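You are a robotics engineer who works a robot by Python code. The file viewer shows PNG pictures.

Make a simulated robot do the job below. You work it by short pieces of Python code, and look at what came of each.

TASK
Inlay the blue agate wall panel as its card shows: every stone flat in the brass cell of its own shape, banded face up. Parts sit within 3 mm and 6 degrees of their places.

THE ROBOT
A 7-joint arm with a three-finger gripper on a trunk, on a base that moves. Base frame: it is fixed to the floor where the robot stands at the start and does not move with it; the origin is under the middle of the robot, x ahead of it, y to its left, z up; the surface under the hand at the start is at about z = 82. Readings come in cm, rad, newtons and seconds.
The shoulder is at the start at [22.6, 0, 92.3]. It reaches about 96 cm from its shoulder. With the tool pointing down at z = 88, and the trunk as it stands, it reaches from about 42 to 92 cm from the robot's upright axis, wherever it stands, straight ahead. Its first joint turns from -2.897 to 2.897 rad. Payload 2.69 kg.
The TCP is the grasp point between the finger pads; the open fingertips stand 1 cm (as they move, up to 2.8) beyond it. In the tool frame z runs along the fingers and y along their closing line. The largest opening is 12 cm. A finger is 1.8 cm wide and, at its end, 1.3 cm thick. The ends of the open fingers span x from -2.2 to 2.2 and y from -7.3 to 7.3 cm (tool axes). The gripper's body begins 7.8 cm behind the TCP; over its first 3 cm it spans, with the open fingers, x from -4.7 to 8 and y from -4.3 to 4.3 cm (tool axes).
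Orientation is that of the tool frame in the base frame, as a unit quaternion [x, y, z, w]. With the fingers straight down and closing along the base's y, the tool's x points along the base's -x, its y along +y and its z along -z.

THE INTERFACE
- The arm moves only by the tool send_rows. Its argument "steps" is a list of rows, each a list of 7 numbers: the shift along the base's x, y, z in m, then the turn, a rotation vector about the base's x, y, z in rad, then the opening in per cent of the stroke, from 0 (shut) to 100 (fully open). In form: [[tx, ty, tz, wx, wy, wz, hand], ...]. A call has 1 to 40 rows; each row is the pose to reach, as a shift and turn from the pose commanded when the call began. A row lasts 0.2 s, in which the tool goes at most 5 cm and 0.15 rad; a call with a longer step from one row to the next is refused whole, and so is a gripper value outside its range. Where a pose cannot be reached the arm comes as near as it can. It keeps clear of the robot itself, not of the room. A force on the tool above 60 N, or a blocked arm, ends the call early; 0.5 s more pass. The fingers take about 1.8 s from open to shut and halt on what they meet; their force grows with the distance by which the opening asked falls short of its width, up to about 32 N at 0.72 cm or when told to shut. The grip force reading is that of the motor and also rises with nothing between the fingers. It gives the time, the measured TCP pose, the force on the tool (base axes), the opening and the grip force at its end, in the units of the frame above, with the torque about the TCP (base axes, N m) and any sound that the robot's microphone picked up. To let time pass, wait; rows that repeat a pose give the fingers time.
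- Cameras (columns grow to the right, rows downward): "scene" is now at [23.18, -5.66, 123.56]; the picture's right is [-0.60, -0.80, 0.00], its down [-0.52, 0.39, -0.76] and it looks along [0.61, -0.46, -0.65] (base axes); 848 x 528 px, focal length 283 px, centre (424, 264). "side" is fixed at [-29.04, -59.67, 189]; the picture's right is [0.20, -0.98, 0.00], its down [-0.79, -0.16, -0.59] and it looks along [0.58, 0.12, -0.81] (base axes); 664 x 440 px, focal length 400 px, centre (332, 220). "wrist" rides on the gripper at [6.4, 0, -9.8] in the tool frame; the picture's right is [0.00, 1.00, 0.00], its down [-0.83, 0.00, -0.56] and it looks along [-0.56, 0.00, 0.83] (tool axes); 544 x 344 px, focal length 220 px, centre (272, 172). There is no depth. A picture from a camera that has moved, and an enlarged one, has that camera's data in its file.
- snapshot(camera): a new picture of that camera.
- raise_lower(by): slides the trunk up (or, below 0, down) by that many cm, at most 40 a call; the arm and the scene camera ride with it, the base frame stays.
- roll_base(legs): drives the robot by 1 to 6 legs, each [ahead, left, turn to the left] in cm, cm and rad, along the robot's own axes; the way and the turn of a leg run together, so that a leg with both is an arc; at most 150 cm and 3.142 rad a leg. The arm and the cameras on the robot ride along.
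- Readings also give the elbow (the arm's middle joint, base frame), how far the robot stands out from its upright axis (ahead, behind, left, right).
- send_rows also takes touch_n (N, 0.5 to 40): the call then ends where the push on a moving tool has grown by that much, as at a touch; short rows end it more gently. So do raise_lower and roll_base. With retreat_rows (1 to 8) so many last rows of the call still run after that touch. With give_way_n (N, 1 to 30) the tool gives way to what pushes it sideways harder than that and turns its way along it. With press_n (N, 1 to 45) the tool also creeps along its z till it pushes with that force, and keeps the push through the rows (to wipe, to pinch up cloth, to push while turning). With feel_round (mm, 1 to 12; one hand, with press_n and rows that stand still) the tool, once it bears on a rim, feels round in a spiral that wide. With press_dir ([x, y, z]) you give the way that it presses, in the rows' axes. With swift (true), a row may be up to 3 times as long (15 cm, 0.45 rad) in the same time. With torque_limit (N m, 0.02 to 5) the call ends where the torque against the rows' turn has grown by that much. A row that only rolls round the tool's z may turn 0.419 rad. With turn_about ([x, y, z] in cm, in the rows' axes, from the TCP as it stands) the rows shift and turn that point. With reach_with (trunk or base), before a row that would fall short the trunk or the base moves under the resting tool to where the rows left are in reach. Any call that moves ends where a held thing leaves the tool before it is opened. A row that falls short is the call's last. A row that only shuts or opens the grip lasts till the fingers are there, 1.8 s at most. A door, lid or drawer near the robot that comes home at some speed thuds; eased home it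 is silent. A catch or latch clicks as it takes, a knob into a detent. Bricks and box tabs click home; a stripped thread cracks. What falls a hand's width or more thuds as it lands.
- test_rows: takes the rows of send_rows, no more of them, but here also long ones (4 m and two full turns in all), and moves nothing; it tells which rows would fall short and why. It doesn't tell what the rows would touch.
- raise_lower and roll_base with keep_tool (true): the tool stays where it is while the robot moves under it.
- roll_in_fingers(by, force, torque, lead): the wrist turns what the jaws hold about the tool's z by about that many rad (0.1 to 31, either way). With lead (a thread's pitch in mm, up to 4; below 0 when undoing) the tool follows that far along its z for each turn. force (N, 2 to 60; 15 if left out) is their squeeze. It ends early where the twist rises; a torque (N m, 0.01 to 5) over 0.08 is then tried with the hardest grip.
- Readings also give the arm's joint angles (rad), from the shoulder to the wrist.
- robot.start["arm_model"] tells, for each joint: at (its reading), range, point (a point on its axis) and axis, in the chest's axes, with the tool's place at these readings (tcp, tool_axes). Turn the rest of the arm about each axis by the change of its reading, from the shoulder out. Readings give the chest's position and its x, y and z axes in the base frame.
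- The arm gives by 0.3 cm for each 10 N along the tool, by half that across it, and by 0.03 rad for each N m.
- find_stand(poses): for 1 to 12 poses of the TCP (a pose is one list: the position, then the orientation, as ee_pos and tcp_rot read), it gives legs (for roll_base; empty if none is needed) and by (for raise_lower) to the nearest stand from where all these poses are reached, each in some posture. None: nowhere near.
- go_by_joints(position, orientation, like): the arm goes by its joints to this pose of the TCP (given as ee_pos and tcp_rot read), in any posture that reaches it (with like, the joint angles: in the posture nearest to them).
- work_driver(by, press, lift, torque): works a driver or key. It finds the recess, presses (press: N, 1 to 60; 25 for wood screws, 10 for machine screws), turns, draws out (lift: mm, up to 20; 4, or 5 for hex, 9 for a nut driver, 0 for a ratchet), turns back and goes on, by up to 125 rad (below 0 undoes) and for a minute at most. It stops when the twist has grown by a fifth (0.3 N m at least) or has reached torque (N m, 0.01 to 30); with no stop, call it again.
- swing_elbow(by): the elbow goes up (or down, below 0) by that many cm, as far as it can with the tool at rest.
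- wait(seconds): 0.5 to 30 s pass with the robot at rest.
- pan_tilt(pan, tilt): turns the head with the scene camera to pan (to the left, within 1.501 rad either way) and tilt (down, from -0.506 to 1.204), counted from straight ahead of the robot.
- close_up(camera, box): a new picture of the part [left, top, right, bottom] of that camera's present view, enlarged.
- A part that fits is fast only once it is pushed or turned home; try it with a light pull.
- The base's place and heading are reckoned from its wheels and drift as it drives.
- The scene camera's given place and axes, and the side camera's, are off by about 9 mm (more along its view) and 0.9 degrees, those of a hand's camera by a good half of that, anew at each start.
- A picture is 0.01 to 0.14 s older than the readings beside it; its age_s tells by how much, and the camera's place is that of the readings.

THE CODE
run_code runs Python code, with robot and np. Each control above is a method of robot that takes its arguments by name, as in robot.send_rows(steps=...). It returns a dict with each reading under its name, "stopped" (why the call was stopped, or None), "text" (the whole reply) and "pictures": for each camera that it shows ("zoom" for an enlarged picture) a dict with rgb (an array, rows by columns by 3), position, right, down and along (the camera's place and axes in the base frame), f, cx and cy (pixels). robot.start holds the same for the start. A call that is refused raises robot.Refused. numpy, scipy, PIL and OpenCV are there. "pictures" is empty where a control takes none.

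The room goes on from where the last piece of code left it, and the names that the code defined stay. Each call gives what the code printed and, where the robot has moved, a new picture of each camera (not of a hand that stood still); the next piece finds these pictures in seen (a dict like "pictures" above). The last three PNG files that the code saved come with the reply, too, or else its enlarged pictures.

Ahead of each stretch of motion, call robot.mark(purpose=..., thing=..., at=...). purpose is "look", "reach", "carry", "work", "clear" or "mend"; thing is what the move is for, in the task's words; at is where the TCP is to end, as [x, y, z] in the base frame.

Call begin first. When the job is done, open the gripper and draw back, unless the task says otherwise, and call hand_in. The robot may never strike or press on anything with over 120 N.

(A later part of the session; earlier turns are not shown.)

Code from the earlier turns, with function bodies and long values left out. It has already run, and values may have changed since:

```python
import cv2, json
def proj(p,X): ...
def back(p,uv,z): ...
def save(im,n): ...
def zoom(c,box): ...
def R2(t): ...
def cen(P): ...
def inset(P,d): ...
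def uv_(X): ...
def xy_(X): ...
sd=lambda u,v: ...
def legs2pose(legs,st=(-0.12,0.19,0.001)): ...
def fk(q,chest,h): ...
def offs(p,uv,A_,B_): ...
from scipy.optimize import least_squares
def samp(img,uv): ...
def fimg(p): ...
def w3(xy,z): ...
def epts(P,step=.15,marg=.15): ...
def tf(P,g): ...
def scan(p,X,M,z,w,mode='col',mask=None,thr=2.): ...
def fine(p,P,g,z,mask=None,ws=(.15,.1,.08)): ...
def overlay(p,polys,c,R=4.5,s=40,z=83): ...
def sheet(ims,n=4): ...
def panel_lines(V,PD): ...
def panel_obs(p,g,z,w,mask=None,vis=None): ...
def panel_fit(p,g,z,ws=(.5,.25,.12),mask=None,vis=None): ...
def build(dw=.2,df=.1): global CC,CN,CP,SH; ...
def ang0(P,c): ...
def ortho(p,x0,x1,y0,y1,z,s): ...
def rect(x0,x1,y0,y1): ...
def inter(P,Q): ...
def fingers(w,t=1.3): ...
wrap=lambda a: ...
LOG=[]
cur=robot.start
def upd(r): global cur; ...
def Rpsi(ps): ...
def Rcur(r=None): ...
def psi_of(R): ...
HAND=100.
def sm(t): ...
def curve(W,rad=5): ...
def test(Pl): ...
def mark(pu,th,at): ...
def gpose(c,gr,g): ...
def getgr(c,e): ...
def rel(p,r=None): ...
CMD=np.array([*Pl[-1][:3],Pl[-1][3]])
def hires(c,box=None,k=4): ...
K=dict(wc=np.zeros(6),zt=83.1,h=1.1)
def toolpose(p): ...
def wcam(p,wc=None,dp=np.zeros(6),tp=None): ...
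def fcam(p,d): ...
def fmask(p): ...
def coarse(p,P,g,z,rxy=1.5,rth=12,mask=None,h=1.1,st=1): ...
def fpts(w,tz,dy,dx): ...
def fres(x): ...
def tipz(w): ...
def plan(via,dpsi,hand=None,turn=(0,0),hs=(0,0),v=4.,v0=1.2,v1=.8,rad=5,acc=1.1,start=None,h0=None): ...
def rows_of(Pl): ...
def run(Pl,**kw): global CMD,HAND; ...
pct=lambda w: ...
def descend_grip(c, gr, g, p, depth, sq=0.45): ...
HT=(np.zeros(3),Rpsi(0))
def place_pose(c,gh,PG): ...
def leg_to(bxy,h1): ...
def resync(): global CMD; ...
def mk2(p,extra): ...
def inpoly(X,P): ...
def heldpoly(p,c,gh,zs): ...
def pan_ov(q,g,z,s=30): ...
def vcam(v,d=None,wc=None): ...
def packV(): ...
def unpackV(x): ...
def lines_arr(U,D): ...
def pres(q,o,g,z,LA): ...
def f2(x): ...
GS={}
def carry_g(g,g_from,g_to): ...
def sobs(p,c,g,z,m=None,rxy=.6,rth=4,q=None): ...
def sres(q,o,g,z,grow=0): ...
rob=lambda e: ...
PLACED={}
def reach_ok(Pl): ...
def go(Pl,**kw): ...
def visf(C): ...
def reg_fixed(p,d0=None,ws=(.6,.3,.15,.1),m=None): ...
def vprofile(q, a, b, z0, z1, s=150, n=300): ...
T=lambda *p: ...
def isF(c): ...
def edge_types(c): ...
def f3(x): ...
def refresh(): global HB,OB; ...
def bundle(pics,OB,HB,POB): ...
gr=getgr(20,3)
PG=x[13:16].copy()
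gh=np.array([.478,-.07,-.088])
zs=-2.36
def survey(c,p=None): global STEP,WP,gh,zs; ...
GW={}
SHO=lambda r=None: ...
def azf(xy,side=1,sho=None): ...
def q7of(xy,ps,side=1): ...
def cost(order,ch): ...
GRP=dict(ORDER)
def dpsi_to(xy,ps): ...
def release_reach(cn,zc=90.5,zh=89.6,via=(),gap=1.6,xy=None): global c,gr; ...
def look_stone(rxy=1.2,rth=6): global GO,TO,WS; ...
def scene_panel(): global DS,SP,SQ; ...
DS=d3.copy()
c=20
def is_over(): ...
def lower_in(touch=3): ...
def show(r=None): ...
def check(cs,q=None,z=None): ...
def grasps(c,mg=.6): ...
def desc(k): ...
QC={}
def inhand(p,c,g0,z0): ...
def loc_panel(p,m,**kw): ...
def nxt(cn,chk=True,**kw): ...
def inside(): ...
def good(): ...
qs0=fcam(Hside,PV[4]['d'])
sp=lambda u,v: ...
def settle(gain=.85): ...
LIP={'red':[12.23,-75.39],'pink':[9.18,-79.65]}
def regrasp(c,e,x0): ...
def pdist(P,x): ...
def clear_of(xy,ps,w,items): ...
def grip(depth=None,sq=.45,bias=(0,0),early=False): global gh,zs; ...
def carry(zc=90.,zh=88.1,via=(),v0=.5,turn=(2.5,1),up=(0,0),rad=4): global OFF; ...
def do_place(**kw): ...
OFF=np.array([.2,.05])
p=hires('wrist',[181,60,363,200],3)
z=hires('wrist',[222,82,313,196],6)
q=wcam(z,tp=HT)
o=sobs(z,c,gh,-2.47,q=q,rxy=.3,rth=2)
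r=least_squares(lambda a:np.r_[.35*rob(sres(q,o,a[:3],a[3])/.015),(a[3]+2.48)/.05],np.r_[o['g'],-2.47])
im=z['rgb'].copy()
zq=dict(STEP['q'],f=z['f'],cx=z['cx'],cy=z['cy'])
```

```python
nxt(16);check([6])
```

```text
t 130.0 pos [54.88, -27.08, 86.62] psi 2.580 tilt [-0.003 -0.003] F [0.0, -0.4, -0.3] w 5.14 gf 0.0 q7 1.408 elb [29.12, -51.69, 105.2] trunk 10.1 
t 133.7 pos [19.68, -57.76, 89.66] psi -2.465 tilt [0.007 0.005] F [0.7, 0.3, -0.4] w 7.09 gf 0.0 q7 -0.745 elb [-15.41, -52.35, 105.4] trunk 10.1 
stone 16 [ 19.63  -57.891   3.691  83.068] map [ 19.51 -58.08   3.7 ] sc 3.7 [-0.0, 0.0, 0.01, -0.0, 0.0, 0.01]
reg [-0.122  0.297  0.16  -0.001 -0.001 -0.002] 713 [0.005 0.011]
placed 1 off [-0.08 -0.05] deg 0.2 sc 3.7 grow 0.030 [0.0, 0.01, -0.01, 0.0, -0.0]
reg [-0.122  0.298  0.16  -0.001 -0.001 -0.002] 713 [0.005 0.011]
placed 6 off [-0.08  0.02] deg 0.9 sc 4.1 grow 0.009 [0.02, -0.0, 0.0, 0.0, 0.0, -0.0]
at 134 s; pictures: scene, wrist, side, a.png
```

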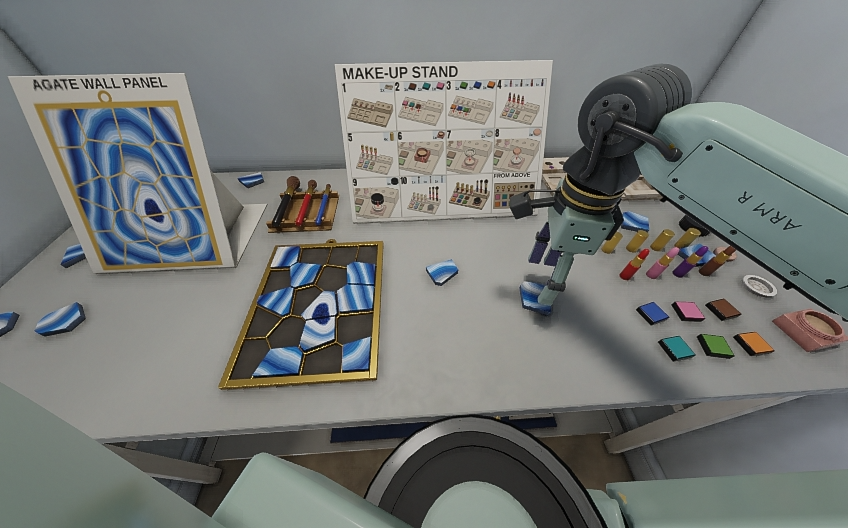

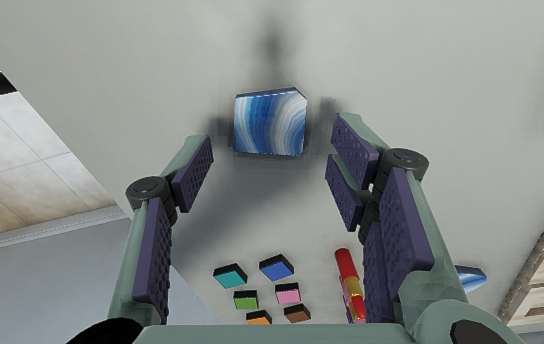

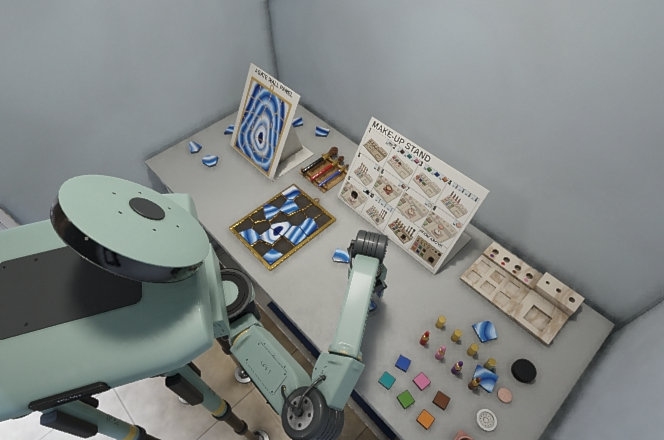

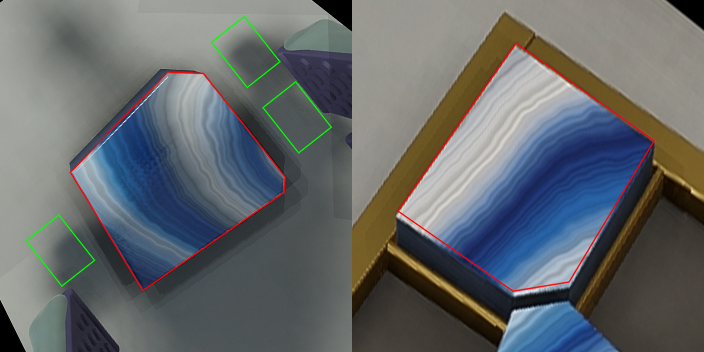

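```python
def lower_in(touch=3):
    S=STEP;over=is_over()
    dz=min(S['top']-(K['zw']+.6),S['tip']-(K['zw']+(.74 if over else .02)))
    T=np.array([*(CMD[:2]+S['d']),CMD[2]-dz]);mark('carry',f'stone for cell {c}',T)
    ent=CMD[2]-(S['top']-1.2-K['zw']);z1=max(ent+.2,T[2]+.3)
    P1=plan([[*T[:2],min(CMD[2]-.25,z1+.7)],[*T[:2],z1]],S['dps'],turn=(0,.6),v=.45,v0=.35,v1=.2,rad=.5,acc=.12)
    zz=np.linspace(z1,T[2],max(2,int(np.ceil((z1-T[2])/.15)))+1)[1:]
    Pl=np.vstack([P1]+[np.r_[T[:2],z,P1[-1,3:]] for z in zz]);print('over',over,'entry %.2f end %.2f'%(ent,T[2]))
    r=run(Pl,touch_n=touch)
    if r['stopped']: CMD[:2]=T[:2];CMD[3]=wrap(P1[-1,3])
    return r
grip(depth=.28);do_place()
```

```text
t 136.1 pos [19.92, -57.57, 85.52] psi -2.475 tilt [ 0.004 -0.001] F [1.3, 0.7, 0.6] w 5.48 gf 15.3 q7 -0.712 elb [-15.75, -52.62, 103.41] trunk 10.1 
t 140.1 pos [33.72, -30.2, 88.1] psi -0.491 tilt [-0.001  0.002] F [-0.4, -0.4, -0.3] w 5.48 gf 15.5 q7 -1.6 elb [13.41, -59.18, 104.97] trunk 10.1 
in hand [ 0.423  0.072 -0.113 -2.474] was [ 0.4    0.086 -0.117 -2.436] sc 2.6 [-0.0, -0.01, -0.0, -0.0, -0.0, -0.01]
panel n 355 res [0.005 0.014] dp [-0.023  0.062 -0.019 -0.     0.001 -0.001] tool [ 33.73 -30.06  88.09] tilt [-0.0015  0.0013]
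step [-0.003  0.121] -0.007 stone top 85.61
dev [ 0.17 -0.03] OFF [0.17 0.07]
over True entry 86.64 end 86.43
t 141.8 pos [33.65, -30.06, 86.47] psi -0.499 tilt [0.001 0.004] F [-0.6, -1.1, 2.0] w 5.48 gf 15.3 q7 -1.581 elb [13.69, -59.67, 103.83] trunk 10.1 
in hand [ 0.42   0.081 -0.114 -2.458] was [ 0.423  0.072 -0.113 -2.474] sc 3.0 [0.04, -0.01, 0.01, -0.0, 0.0, -0.01]
panel n 317 res [0.005 0.016] dp [-0.047  0.057  0.013 -0.002  0.002  0.002] tool [ 33.67 -29.92  86.53] tilt [-0.0016  0.0005]
step [ 0.049 -0.03 ] -0.0008 stone top 84.08
dev [0.12 0.02]
at 142 s; pictures: scene, wrist, side, a.png
```

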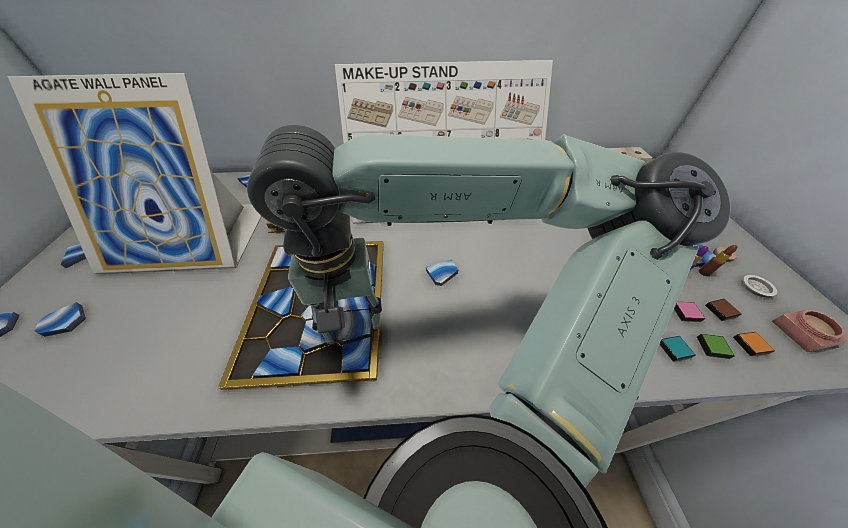

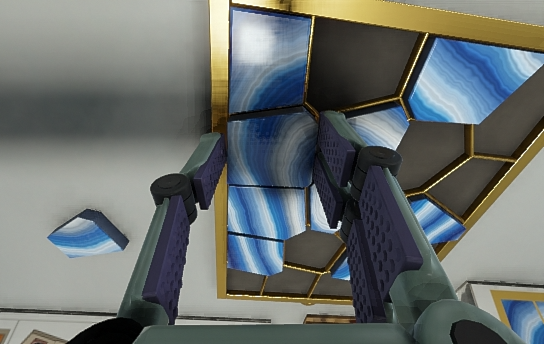

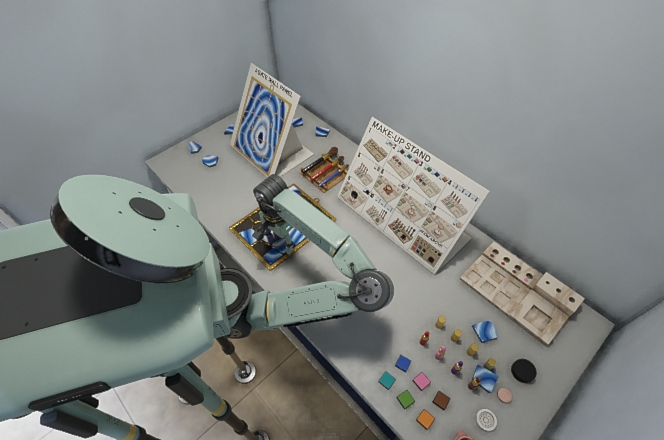

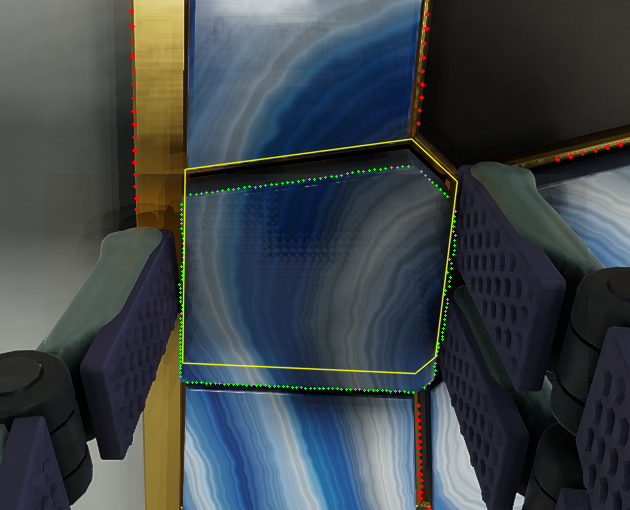

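```python
def contact():
    F=np.array(cur['force']);T=np.array(cur['wrist_torque']);ps=CMD[3];Fh=F[:2]@R2(ps);Th=T[:2]@R2(ps);fz=F[2]+.7
    print('F',F,'T',T,'contact at hand x,y ~',(np.array([-Th[1],Th[0]])/max(fz,.3)*100).round(1))
contact();print([l['wrist_torque'] for l in LOG[-6:]])
```

```text
F [-0.6 -1.1  2. ] T [ 0.04 -0.01  0.  ] contact at hand x,y ~ [-0.4  1.5]
[[-0.01, 0.02, 0.03], [0.0, 0.02, -0.02], [-0.01, -0.01, 0.0], [-0.01, -0.01, 0.01], [-0.01, 0.02, -0.03], [0.04, -0.01, 0.0]]
at 142 s; pictures: none, as the robot has not moved
```

```python
nxt(19);check([15,12,20])
```

```text
t 142.6 pos [33.57, -29.95, 86.51] psi -0.499 tilt [0.001 0.004] F [-0.2, -0.2, 0.7] w 6.03 gf 0.1 q7 -1.583 elb [13.41, -59.72, 104.35] trunk 10.1 
t 144.9 pos [33.75, -49.12, 89.78] psi -0.194 tilt [-0.004  0.004] F [0.1, -0.2, -0.3] w 6.93 gf 0.0 q7 -2.553 elb [0.59, -59.87, 104.54] trunk 10.1 
stone 19 [ 34.186 -48.904   2.839  83.072] map [ 34.04 -49.01   2.86] sc 3.6 [0.0, -0.0, -0.01, 0.01, -0.01]
reg [-0.086  0.274  0.126 -0.001 -0.001 -0.002] 684 [0.005 0.011]
placed 16 off [ 0.04 -0.03] deg 0.3 sc 3.6 grow 0.011 [-0.0, 0.02, -0.0, -0.0, 0.0, 0.0]
reg [-0.085  0.274  0.127 -0.001 -0.001 -0.002] 684 [0.005 0.01 ]
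placed 15 off [0.07 0.07] deg 0.0 sc 4.3 grow 0.009 [0.01, 0.0, -0.0, 0.0, -0.0]
placed 12 off [0.04 0.05] deg -0.2 sc 3.4 grow 0.003 [-0.02, 0.0, -0.01, 0.0, 0.0]
placed 20 off [0.05 0.02] deg 0.3 sc 4.4 grow 0.010 [0.0, -0.0, -0.0, 0.0]
at 145 s; pictures: scene, wrist, side, a.png
```

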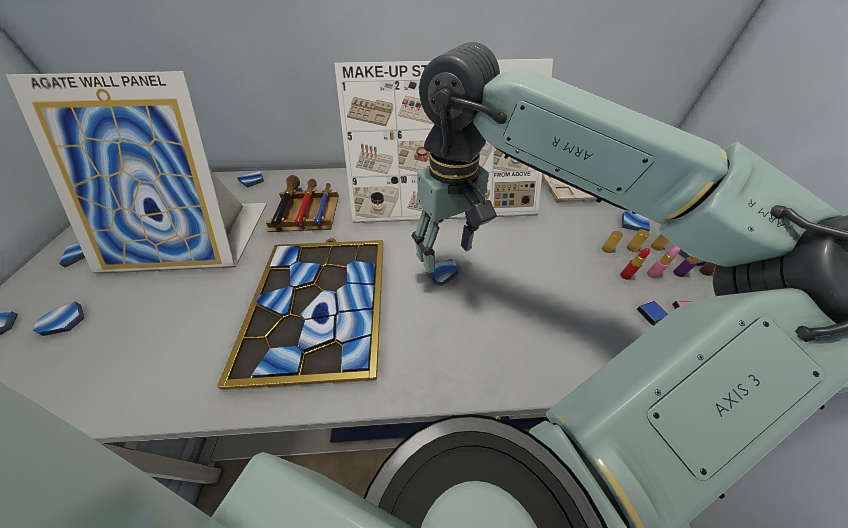

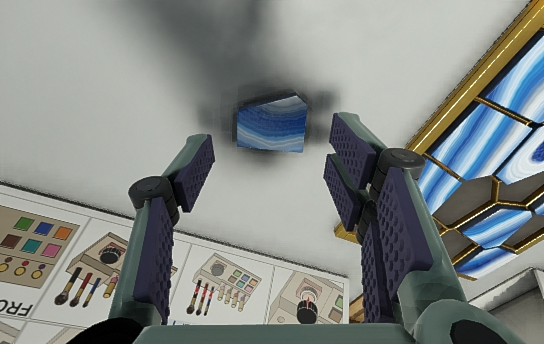

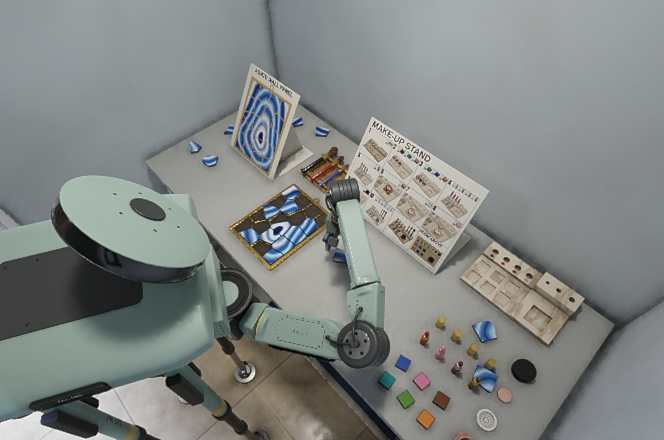

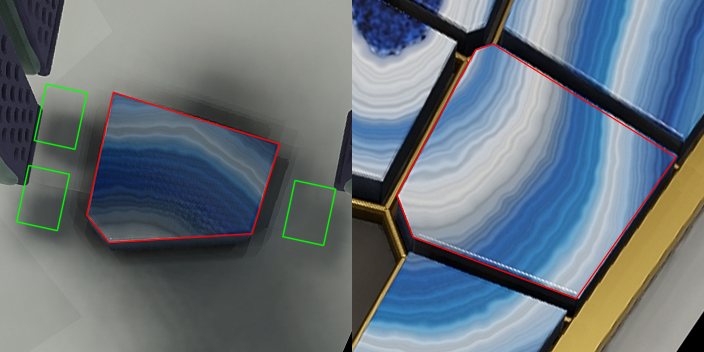

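```python
import inspect
TIPO=.8
def lower_in(touch=3):
    S=STEP;over=is_over()
    dz=min(S['top']-(K['zw']+.6),S['tip']-(K['zw']+(TIPO if over else .02)))
    T=np.array([*(CMD[:2]+S['d']),CMD[2]-dz]);mark('carry',f'stone for cell {c}',T)
    ent=CMD[2]-(S['top']-1.2-K['zw']);z1=max(ent+.2,T[2]+.3)
    P1=plan([[*T[:2],min(CMD[2]-.25,z1+.7)],[*T[:2],z1]],S['dps'],turn=(0,.6),v=.45,v0=.35,v1=.2,rad=.5,acc=.12)
    zz=np.linspace(z1,T[2],max(2,int(np.ceil((z1-T[2])/.15)))+1)[1:]
    Pl=np.vstack([P1]+[np.r_[T[:2],z,P1[-1,3:]] for z in zz]);print('over',over,'entry %.2f end %.2f'%(ent,T[2]))
    r=run(Pl,touch_n=touch)
    if r['stopped']: CMD[:2]=T[:2];CMD[3]=wrap(P1[-1,3])
    return r
grip(depth=.26);do_place();contact()
```

```text
t 147.3 pos [33.89, -48.93, 85.51] psi -0.208 tilt [-0.008  0.005] F [0.0, -0.2, 0.4] w 5.34 gf 15.3 q7 -2.527 elb [0.1, -59.96, 103.07] trunk 10.1 
t 153.3 pos [32.29, -23.6, 87.96] psi 2.626 tilt [ 0.004 -0.001] F [0.3, -0.1, -0.8] w 5.34 gf 15.2 q7 1.766 elb [18.48, -56.92, 107.92] trunk 10.1 
in hand [ 0.229  0.19   3.048 -2.416] was [ 0.25   0.201  3.052 -2.468] sc 3.3 [0.01, 0.0, -0.01, 0.01, -0.01]
panel n 225 res [0.008 0.018] dp [ 0.095  0.047  0.018 -0.001  0.001  0.001] tool [ 32.35 -23.63  88.12] tilt [ 0.0015 -0.0021]
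step [ 0.087 -0.076] -0.0033 stone top 85.70
dev [0.06 0.11] OFF [0.17 0.03]
over True entry 86.56 end 86.47
t 154.7 pos [32.5, -23.82, 86.59] psi 2.618 tilt [ 0.002 -0.001] F [0.6, -0.3, 1.9] w 5.34 gf 16.0 q7 1.775 elb [18.35, -56.94, 107.48] trunk 10.1 
in hand [ 0.193  0.208  3.05  -2.355] was [ 0.229  0.19   3.048 -2.416] sc 3.3 [0.0, 0.0, -0.03, 0.01, -0.0]
panel n 176 res [0.006 0.019] dp [ 0.126  0.125 -0.061 -0.001  0.001  0.003] tool [ 32.54 -23.69  86.57] tilt [ 0.0007 -0.0018]
step [-0.122  0.012] -0.0002 stone top 84.21
dev [0.19 0.11]
F [ 0.6 -0.3  1.9] T [-0.02  0.1   0.05] contact at hand x,y ~ [2.9 2.6]
at 155 s; pictures: scene, wrist, side, a.png
```

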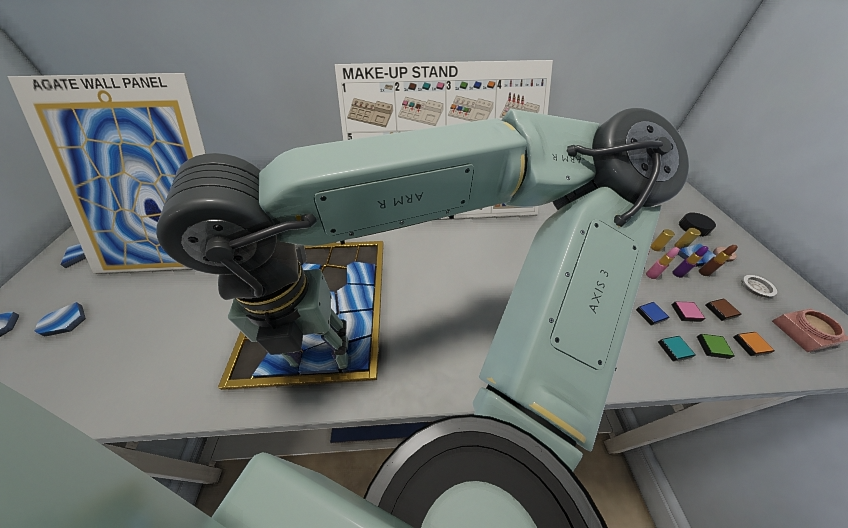

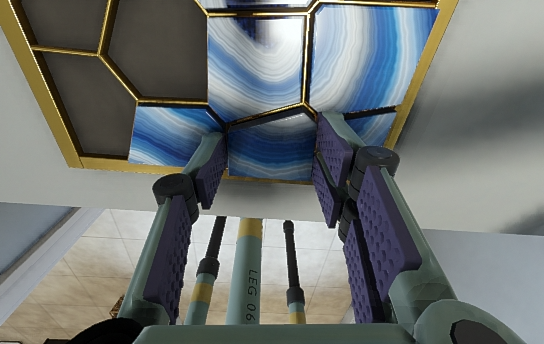

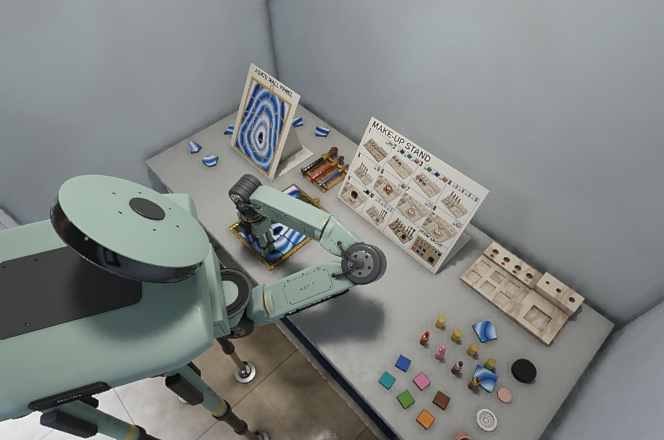

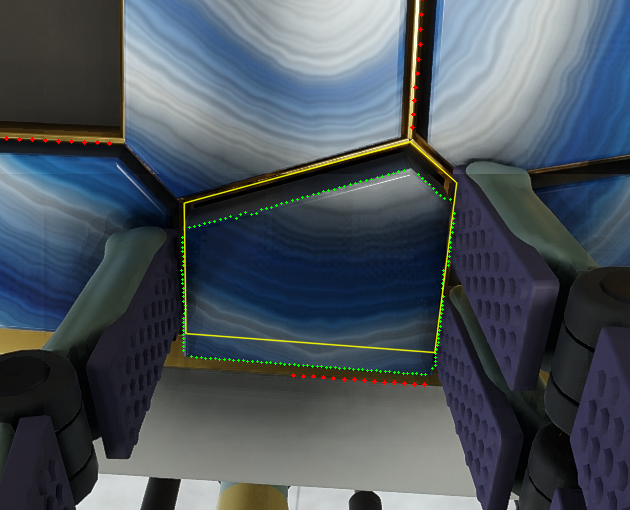

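```python
TIPO=.9
def shift(gain=.85,dz=.05):
    S=STEP;T=np.array([*(CMD[:2]+gain*S['d']),CMD[2]+dz]);mark('carry',f'stone for cell {c}',T);ps=CMD[3]+gain*S['dps']
    run(np.array([[*T,ps,HAND]]));survey(c)
shift(.8,.12);contact()
```

```text
t 155.3 pos [32.32, -23.72, 86.66] psi 2.618 tilt [ 0.002 -0.001] F [-0.6, 0.5, -0.9] w 5.34 gf 15.6 q7 1.777 elb [18.35, -57.06, 107.93] trunk 10.1 
in hand [ 0.209  0.145  3.051 -2.378] was [ 0.193  0.208  3.05  -2.355] sc 3.4 [-0.0, -0.0, 0.01, -0.0, -0.0]
panel n 163 res [0.007 0.021] dp [ 0.127  0.1   -0.025  0.     0.001  0.005] tool [ 32.41 -23.74  86.61] tilt [ 0.0019 -0.0003]
step [-0.008 -0.009] -0.0023 stone top 84.24
F [-0.6  0.5 -0.9] T [-0.04 -0.02 -0.03] contact at hand x,y ~ [-12.5   8.2]
at 155 s; pictures: scene, wrist, side, a.png
```

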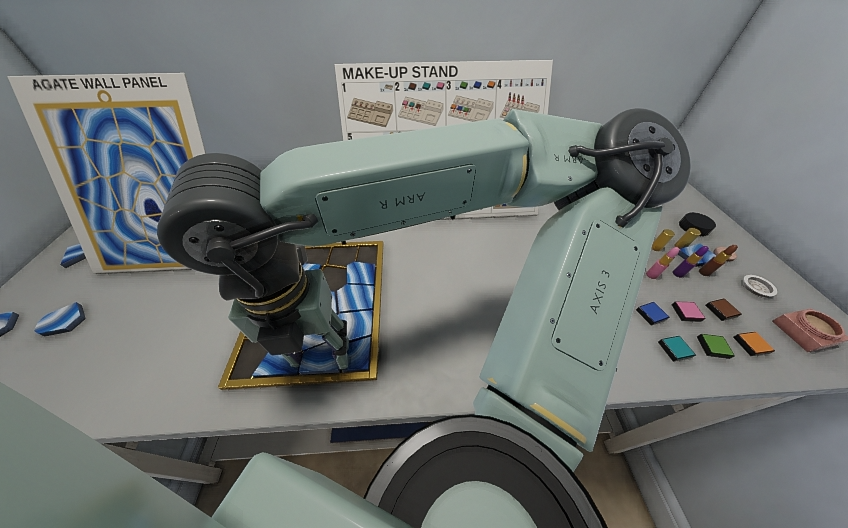

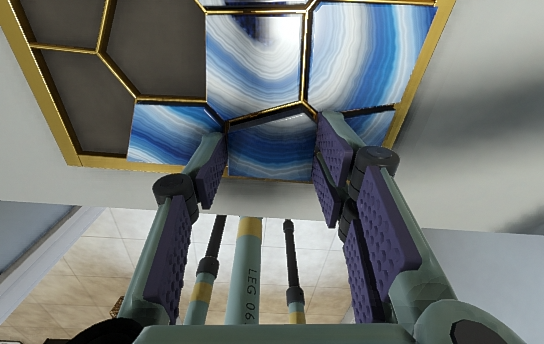

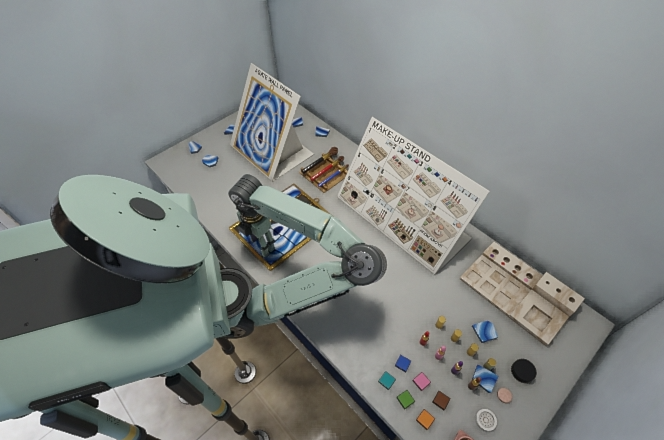

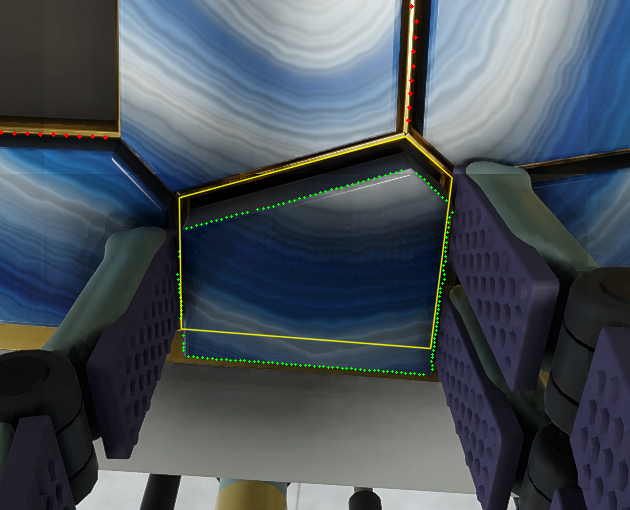

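```python
GW[2]=GS[2]+[.1,.15,0];GW[3]=np.array([18.35,-91.68,2.1])
puff=back(qs0,sp(1762,712),82.9)[:2];print('puff',puff,np.linalg.norm(back(qs0,sp(1706,712),82.9)[:2]-puff))
for e,xs in((2,(-.4,0,.4,.7)),(4,(-.4,0,.4))):
  for x0 in xs:
    g=regrasp(2,e,x0);xy,ps=gpose(2,g,GW[2]);F=[tf(f,[*xy,ps]) for f in fingers(g['w']+1.2)]
    print(e,x0,'ps %.2f w %.2f ov %.1f sup %.1f'%(ps,g['w'],g['ov'],g['sup']),g['cov'],{k:[float(a) if a is not None else a for a in v] for k,v in clear_of(xy,ps,g['w']+1.2,LIP).items()},'puff %.2f'%(min(pdist(f,puff) for f in F)-1.8))
print({k:round(pdist(tf(SH[2],GW[2]),v)-.97,2) for k,v in LIP.items()})
g=GRP[3];xy,ps=gpose(3,g,GW[3]);print(clear_of(xy,ps,g['w']+1.6,LIP))
im=ortho(qs0,-3,24,-104,-80,82.9,28);save(im,'a.png')
p=robot.snapshot(camera='scene');z=zoom('scene',[670,200,790,290]);save(z['rgb'],'b.png')
```

```text
puff [  2.06889737 -96.00158337] 1.7340569576962706
2 -0.4 ps 2.71 w 5.42 ov 1.6 sup 1.1 [1, 3] {'purple': [2.09, 1.56], 'brown': [2.53, 2.39], 'cap3': [2.18, None], 'cap4': [2.68, None]} puff -0.53
2 0 ps 2.71 w 5.36 ov 1.9 sup 1.5 [1, 3] {'purple': [1.87, 1.29], 'brown': [2.16, 2.02], 'cap3': [2.58, None], 'cap4': [2.78, None]} puff -0.53
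2 0.4 ps 2.71 w 5.31 ov 1.5 sup 1.9 [1, 3, 7] {'purple': [1.68, 1.07], 'brown': [1.79, 1.65], 'cap3': [2.98, None], 'cap4': [2.93, None]} puff -0.53
2 0.7 ps 2.71 w 5.27 ov 1.2 sup 2.2 [1, 3, 7] {'purple': [1.58, 0.95], 'brown': [1.52, 1.38], 'cap3': [3.28, None], 'cap4': [3.05, None]} puff -0.53
4 -0.4 ps -0.30 w 5.31 ov 0.8 sup 1.9 [1, 3, 6] {'purple': [1.69, 1.11], 'brown': [0.25, 0.14], 'cap3': [2.29, None], 'cap4': [2.68, None]} puff -0.63
4 0 ps -0.30 w 5.36 ov 1.2 sup 1.5 [1, 3, 6] {'purple': [1.69, 1.11], 'brown': [0.52, 0.39], 'cap3': [1.9, None], 'cap4': [2.53, None]} puff -0.41
4 0.4 ps -0.30 w 5.41 ov 1.6 sup 1.1 [1, 3] {'purple': [1.69, 1.11], 'brown': [0.84, 0.7], 'cap3': [1.5, None], 'cap4': [2.42, None]} puff -0.12
{'red': np.float64(13.55), 'pink': np.float64(8.57), 'purple': np.float64(3.59), 'brown': np.float64(0.57), 'cap1': np.float64(12.62), 'cap2': np.float64(7.45), 'cap3': np.float64(2.53), 'cap4': np.float64(0.21), 'red_s': np.float64(13.53)}
{'cap3': (np.float64(3.37), None)}
at 155 s; pictures: a.png, b.png
```

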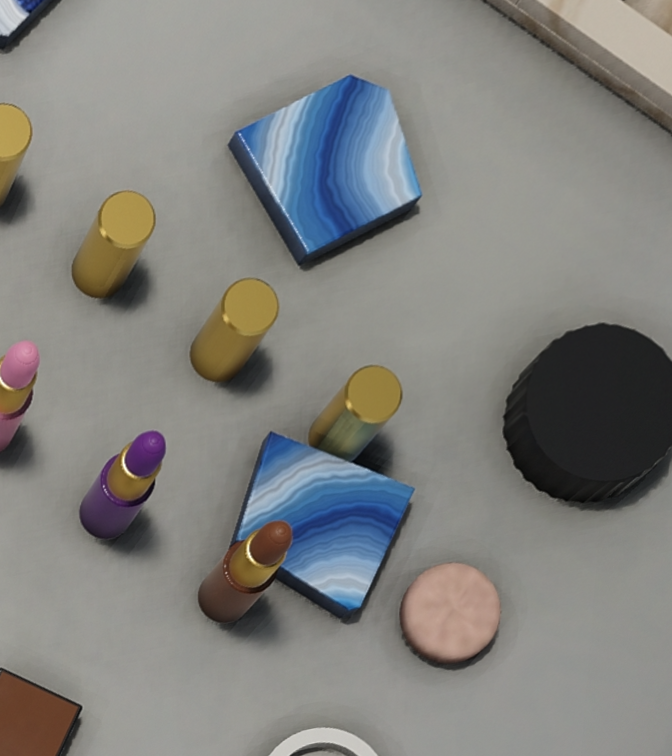

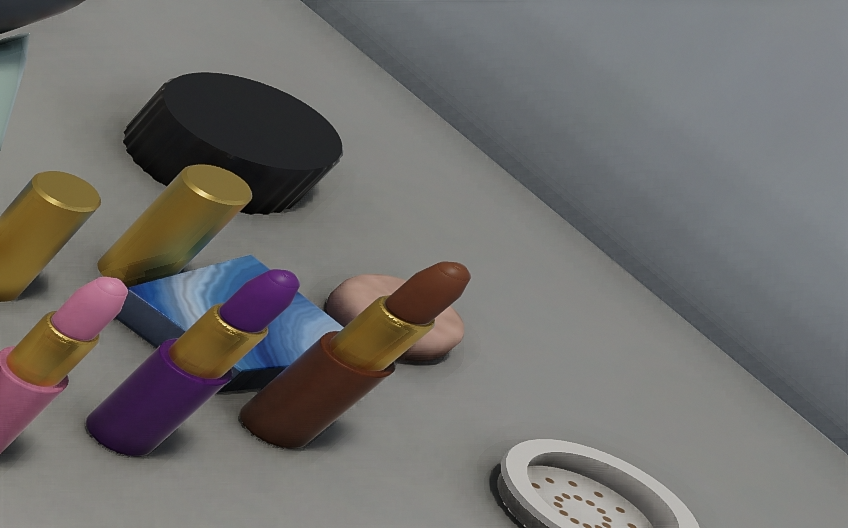

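```python
GRP[2]=regrasp(2,2,0.)
w0=cur['grip_width'];mark('clear','stone for cell 19',[*CMD[:2],97.5])
run(np.array([np.r_[CMD,pct(w0+.6)]]));PLACED[19]=np.r_[tf(CC[19],PG),PG[2]]
z0=cur['chest position'][2];r=upd(robot.raise_lower(by=cur['trunk travel left (down, up)'][1]-.2));CMD[2]=cur['ee_pos'][2];show()
def reach_to(cn,zh,gap=1.6,via=(),**kw):
    global c,gr
    c=cn;gr=GRP[cn];p,ps=gpose(cn,gr,GW[cn]);p=p-OFF*.5;mark('reach',f'stone for cell {c}',[*p,zh])
    go(plan([*via,[*p,zh+1.2],[*p,zh]],dpsi_to(p,ps),hand=pct(gr['w']+gap),turn=(0,1),rad=3,**kw))
reach_to(2,92.6,gap=1.2)
im=look_stone();save(np.hstack([im]+check([19])),'a.png');save(WS['rgb'],'b.png')
```

```text
t 155.9 pos [32.32, -23.71, 86.65] psi 2.618 tilt [ 0.002 -0.001] F [-0.2, 0.3, 0.5] w 5.95 gf 0.1 q7 1.777 elb [18.35, -57.06, 107.93] trunk 10.1 
t 157.6 pos [32.32, -23.8, 96.59] psi 2.618 tilt [ 0.002 -0.001] F [-0.3, 0.7, -0.4] w 5.95 gf 0.0 q7 1.777 elb [18.36, -56.86, 117.43] trunk 0.2 
t 162.4 pos [5.38, -91.33, 92.51] psi 2.708 tilt [ 0.003 -0.005] F [-0.5, -0.2, -0.1] w 6.48 gf 0.2 q7 -0.644 elb [-8.16, -58.22, 110.05] trunk 0.2 
stone 2 [  5.462 -91.319   5.911  83.047] map [  5.56 -91.33   5.91] sc 3.2 [-0.0, -0.01, 0.0, 0.01, -0.0]
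reg [-0.122  0.273  0.164 -0.001 -0.001 -0.002] 677 [0.005 0.012]
placed 19 off [-0.01  0.02] deg -1.1 sc 4.4 grow 0.007 [0.0, 0.0, -0.01, 0.0, -0.0]
at 162 s; pictures: scene, wrist, side, a.png, b.png
```

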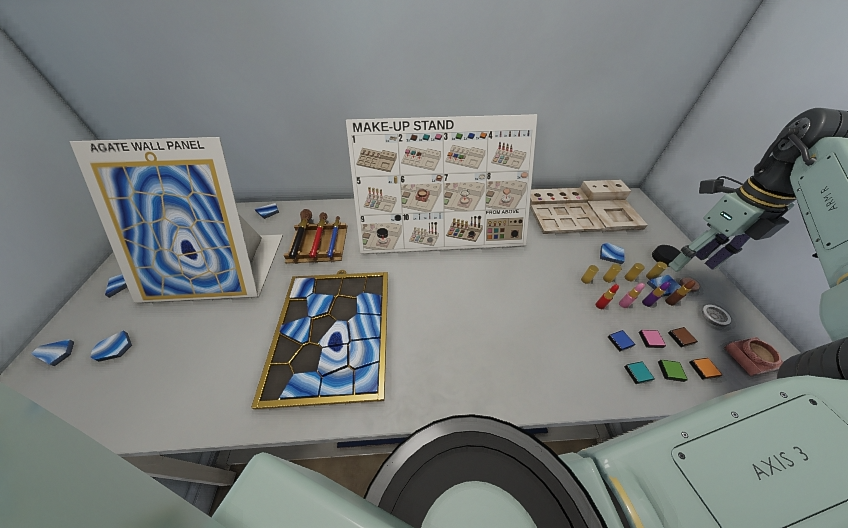

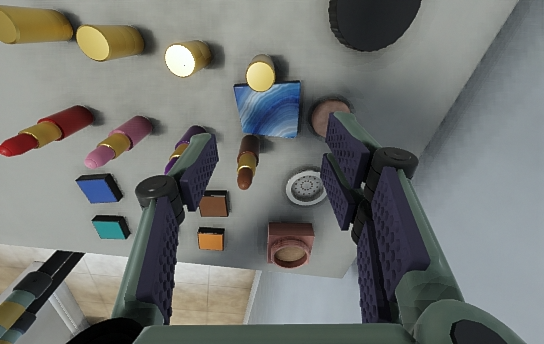

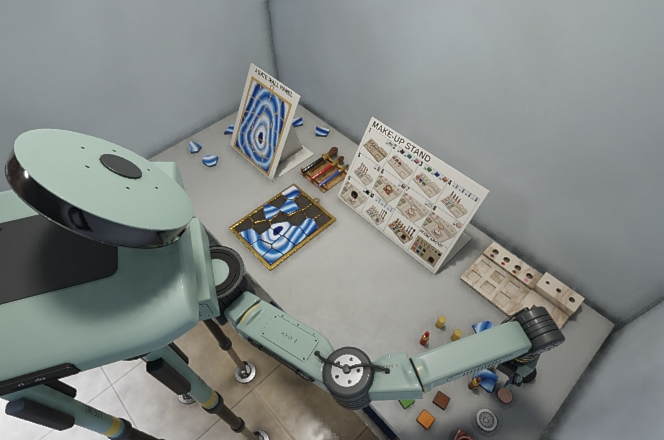

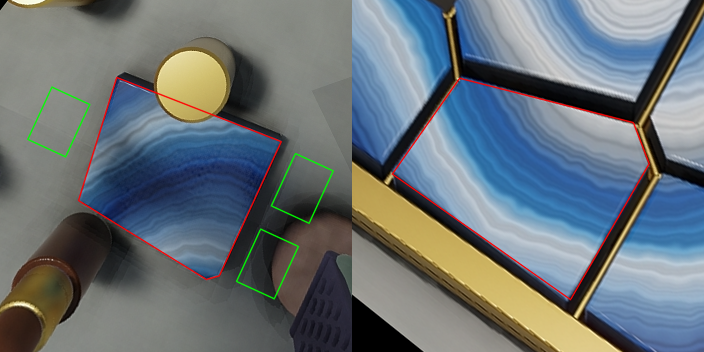

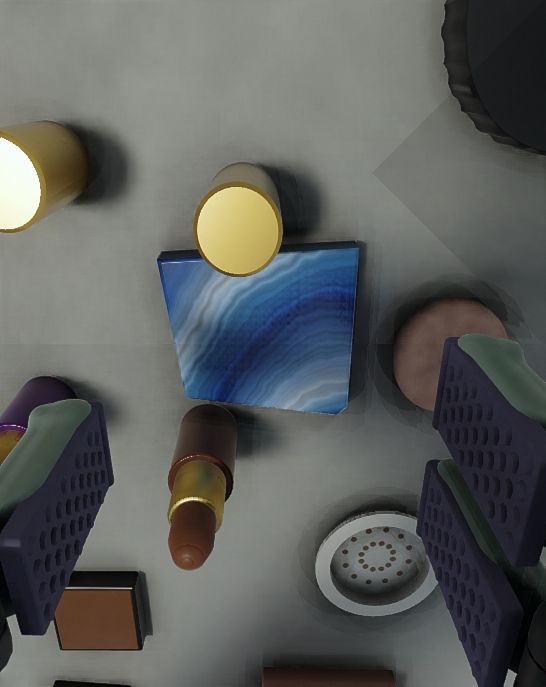

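```python
q=wcam(WS);pts_=back(q,np.array([(394,355),(450,298),(408,396),(415,310),(495,312)]),82.4)[:,:2]
r=least_squares(lambda a:np.linalg.norm(pts_-a[:2],axis=1)-a[2],[2,-96,1.7]);PUFF=r.x;print(PUFF)
zq=fcam(z,DS);o=sobs(None,2,GO[:3],83.05,q=zq,rxy=.8,rth=2);print(o['g'],GO)
sh=np.array([0,0.]);im=cv2.resize(z['rgb'][220:400,220:500],None,fx=3.5,fy=3.5,interpolation=cv2.INTER_CUBIC);a=np.linspace(0,2*np.pi,60)
cs=back(zq,np.array([(251,256)]),83.05)[0,:2]-tf(SH[2],GO[:3])[3];print('shift',cs)
for rr,h,col in((PUFF[2],82.35,(0,255,0)),(PUFF[2]-.3,82.65,(255,255,0)),(PUFF[2]-.3,82.95,(255,0,0)),(PUFF[2]-.3,81.95,(0,255,255))):
    X=w3(PUFF[:2]+cs+rr*np.stack([np.cos(a),np.sin(a)],1),h);cv2.polylines(im,[np.round((proj(zq,X)-220)*3.5).astype(np.int32)],True,col,1,cv2.LINE_AA)
save(im,'a.png')
xy,ps=gpose(2,gr,GO[:3]);print('puff gap to stone',pdist(tf(SH[2],GO[:3]),PUFF[:2])-PUFF[2],'hand frame',((PUFF[:2]-xy)@R2(ps)).round(2),gr['w']/2)
```

```text
[  2.36394595 -96.07781756   1.73909451]
[  5.48941208 -91.71547965   5.90506869] [  5.46154439 -91.31918539   5.91139675  83.04671858]
shift [-0.01609975 -0.33200844]
puff gap to stone 1.3413631249846036 hand frame [0.82 5.76] 2.6813650009832006
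at 162 s; pictures: a.png
```

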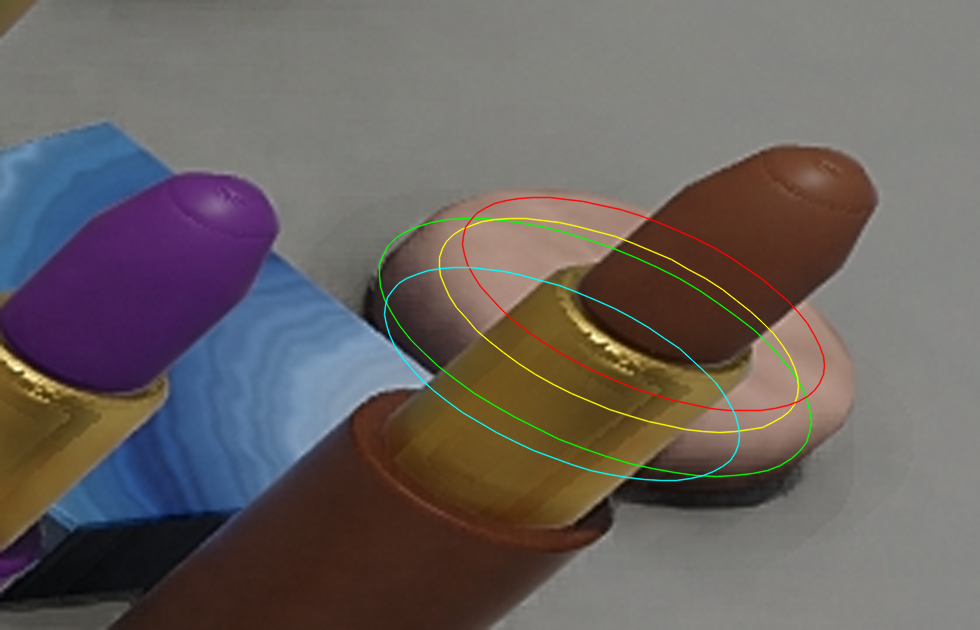

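```python
GW[2]=GO[:3].copy();q=wcam(WS)
print('cap4',back(q,np.array([(239,229)]),85.97)[0].round(2),'brown',back(q,np.array([(191,552)]),89.05)[0].round(2),LIP['cap4'],LIP['brown'])
for x0 in(.5,.7,.8,.9,1.):
    g=regrasp(2,4,x0);xy,ps=gpose(2,g,GW[2]);F=[tf(f,[*xy,ps]) for f in fingers(g['w']+.9)]
    print(x0,'ps %.2f w %.2f ov %.1f sup %.1f kx %.1f'%(ps,g['w'],g['ov'],g['sup'],g['kx']),g['cov'],{k:[float(a) if a is not None else a for a in v] for k,v in clear_of(xy,ps,g['w']+.9,LIP).items()},'puff %.2f'%(min(pdist(f,PUFF[:2]) for f in F)-PUFF[2]))
print(q7of(xy,ps),q7of(tf(CC[2],PG),wrap(PG[2]+g['ph'])))
```

```text
cap4 [  8.75 -92.17  85.97] brown [  3.13 -88.22  89.05] [  8.79 -92.35] [  3.08 -88.14]
0.5 ps -0.30 w 5.43 ov 1.5 sup 1.0 kx 1.4 [1, 3] {'purple': [1.87, 1.29], 'brown': [0.74, 0.61], 'cap3': [1.55, None], 'cap4': [2.26, None]} puff -0.24
0.7 ps -0.30 w 5.45 ov 1.3 sup 0.8 kx 1.6 [1, 3] {'purple': [1.87, 1.29], 'brown': [0.92, 0.79], 'cap3': [1.35, None], 'cap4': [2.22, None]} puff -0.09
0.8 ps -0.30 w 5.47 ov 1.2 sup 0.7 kx 1.7 [1, 3] {'purple': [1.88, 1.29], 'brown': [1.01, 0.88], 'cap3': [1.25, None], 'cap4': [2.2, None]} puff -0.02
0.9 ps -0.30 w 5.48 ov 1.1 sup 0.6 kx 1.8 [1, 3] {'purple': [1.89, 1.29], 'brown': [1.11, 0.97], 'cap3': [1.16, None], 'cap4': [2.19, None]} puff 0.06
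1.0 ps -0.30 w 5.49 ov 1.0 sup 0.5 kx 1.9 [1, 3] {'purple': [1.9, 1.29], 'brown': [1.2, 1.07], 'cap3': [1.06, None], 'cap4': [2.17, None]} puff 0.14
2.317110184602436 -1.842679708413606
at 162 s; pictures: none, as the robot has not moved
```

```python
GRP[2]=gr=regrasp(2,4,.95);xy,ps=gpose(2,gr,GO[:3]);t,R=toolpose(WS);T_=CMD[:2]+xy+R2(ps)@np.array([0,.12])-t[:2];d=dpsi_to(xy,ps);print(d,T_)
mark('reach','stone for cell 2',[*T_,87.3])
n=22;u=np.arange(1,n+1)/n
P1=np.stack([CMD[0]+(T_[0]-CMD[0])*u,CMD[1]+(T_[1]-CMD[1])*u,CMD[2]+.5*np.sin(np.pi*u**.6),CMD[3]+d*u,HAND+(pct(gr['w']+.9)-HAND)*u],1)
P2=plan([[*T_,87.3]],0,start=P1[-1,:4],h0=P1[-1,4],v=1.4,v0=.5,v1=.4,acc=.4)
go(np.vstack([P1,P2]))
im=look_stone(.6,3);save(np.hstack([cv2.resize(im,(687,687)),WS['rgb']]),'a.png')
```

```text
-3.006756078170115 [  6.56668239 -91.43852784]
t 168.3 pos [6.67, -91.66, 87.17] psi -0.295 tilt [-0.002  0.002] F [0.4, -1.6, -0.1] w 6.48 gf 0.1 q7 2.377 elb [-7.78, -58.44, 108.72] trunk 0.2 
stone 2 [  5.567 -91.159   5.908  83.08 ] map [  5.46 -91.32   5.91] sc 3.6 [0.01, 0.0, -0.0, 0.0, -0.0]
at 168 s; pictures: scene, wrist, side, a.png
```

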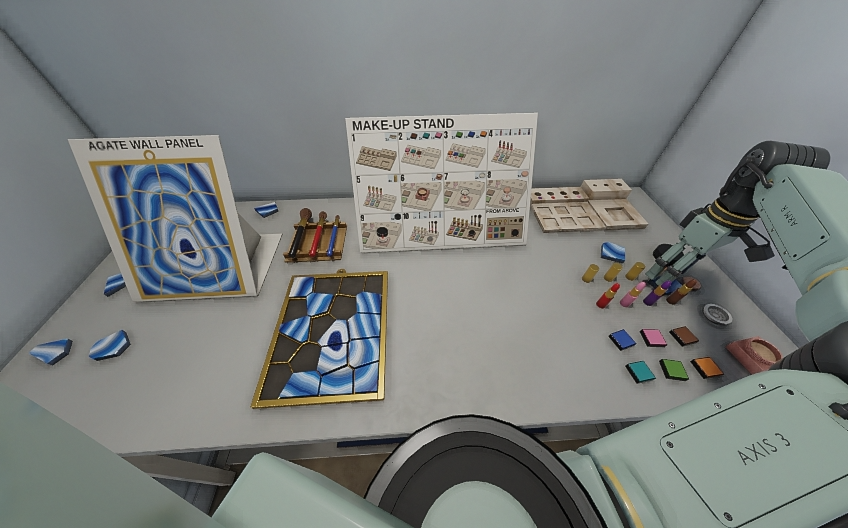

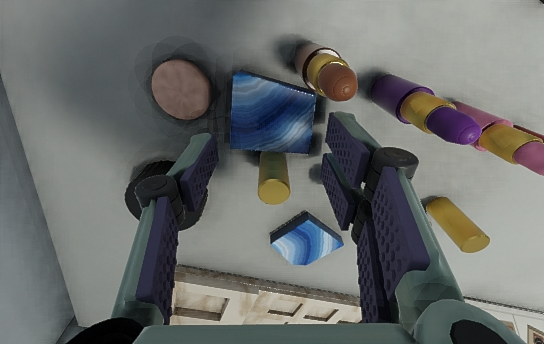

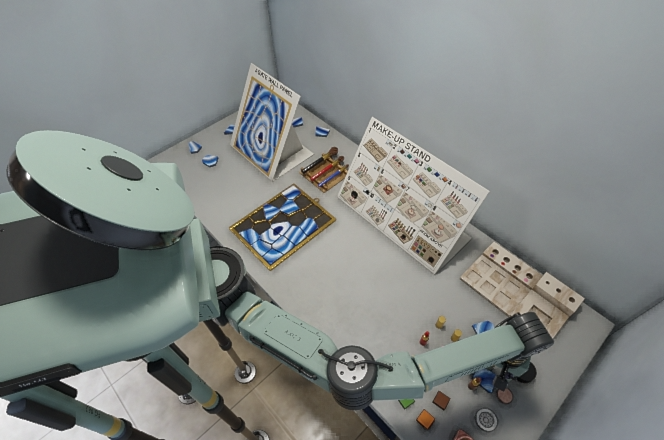

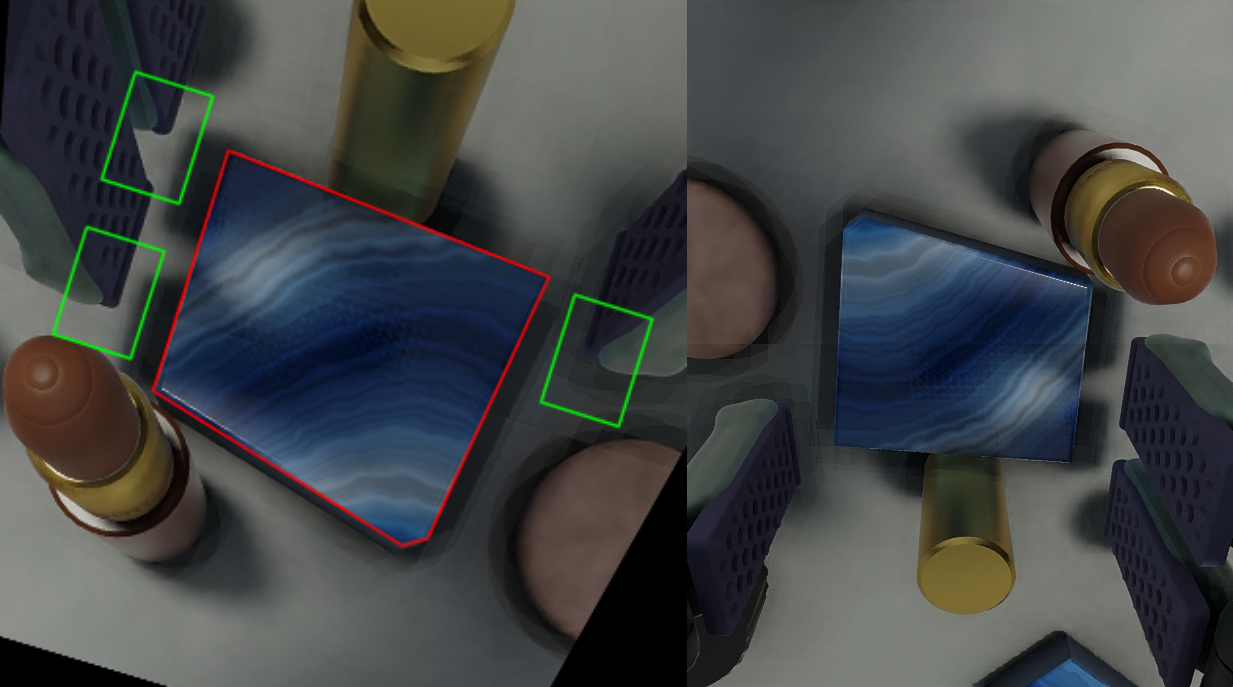

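```python
def grip(depth=None,sq=.45,bias=(0,0),early=False):
    global gh,zs
    depth=depth or(.22 if is_over() else .4)
    t,R=toolpose(WS);xy,ps=gpose(c,gr,GO[:3]);d=xy+R2(ps)@np.array(bias)-t[:2];dps=wrap(ps-psi_of(R))
    z=CMD[2]+(GO[3]-depth+tipz(gr['w'])-t[2]);T=np.array([*(CMD[:2]+d),z]);mark('reach',f'stone for cell {c}',T);print('step',d.round(2),round(z,2))
    hv=(CMD[2]-z)*.75 if early else 1.8
    Pl=plan([T+[0,0,hv],T],dps,turn=(0,hv*.9),v=1.6,v0=.6,v1=.3,rad=.8,acc=.4)
    Pl=np.vstack([Pl,np.r_[Pl[-1,:4],pct(gr['w']-sq)]]);go(Pl)
    gh=np.r_[-R2(-gr['ph'])@gr['o'],-gr['ph']];zs=-(tipz(gr['w'])-depth)
    if abs(cur['grip_width']-gr['w'])>.25 or cur['grasp_force']<8: raise RuntimeError('grip %.2f vs %.2f'%(cur['grip_width'],gr['w']))
grip(depth=.25,bias=(0,.1),early=True)
p=hires('wrist',[181,60,363,200],3);gh,zs,_=inhand(p,c,gh,zs)
xy,ps=place_pose(c,gh,PG);mark('carry','stone for cell 2',[*xy,88.1])
aw=CMD[:2]+R2(CMD[3])@np.array([-.12,0])
go(plan([[*aw,86.6],[*aw,93.4]],0,v=1.6,v0=.4,v1=1.,acc=.4,rad=.5))
p2=hires('wrist',[181,60,363,200],3);gh,zs,_=inhand(p2,c,gh,zs);save(np.hstack([p['rgb'],p2['rgb']]),'a.png')
```

```text
step [-0.23  0.15] 85.7
t 170.3 pos [6.3, -91.34, 85.6] psi -0.305 tilt [-0.002  0.002] F [-0.5, 0.0, 0.6] w 5.49 gf 15.5 q7 2.393 elb [-8.32, -58.38, 108.01] trunk 0.2 
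in hand [-0.891  0.048 -0.053 -2.464] was [-0.95   0.061 -0.071 -2.466] sc 3.1 [-0.0, 0.02, 0.0, -0.0, 0.02]
t 172.1 pos [6.47, -91.14, 93.33] psi -0.305 tilt [-0.002  0.002] F [0.7, 0.1, -0.2] w 5.49 gf 15.0 q7 2.365 elb [-7.3, -58.18, 111.99] trunk 0.2 
in hand [-0.891  0.049 -0.055 -2.467] was [-0.891  0.048 -0.053 -2.464] sc 3.4 [-0.0, 0.0, 0.0, -0.0, 0.03]
at 172 s; pictures: scene, wrist, side, a.png
```

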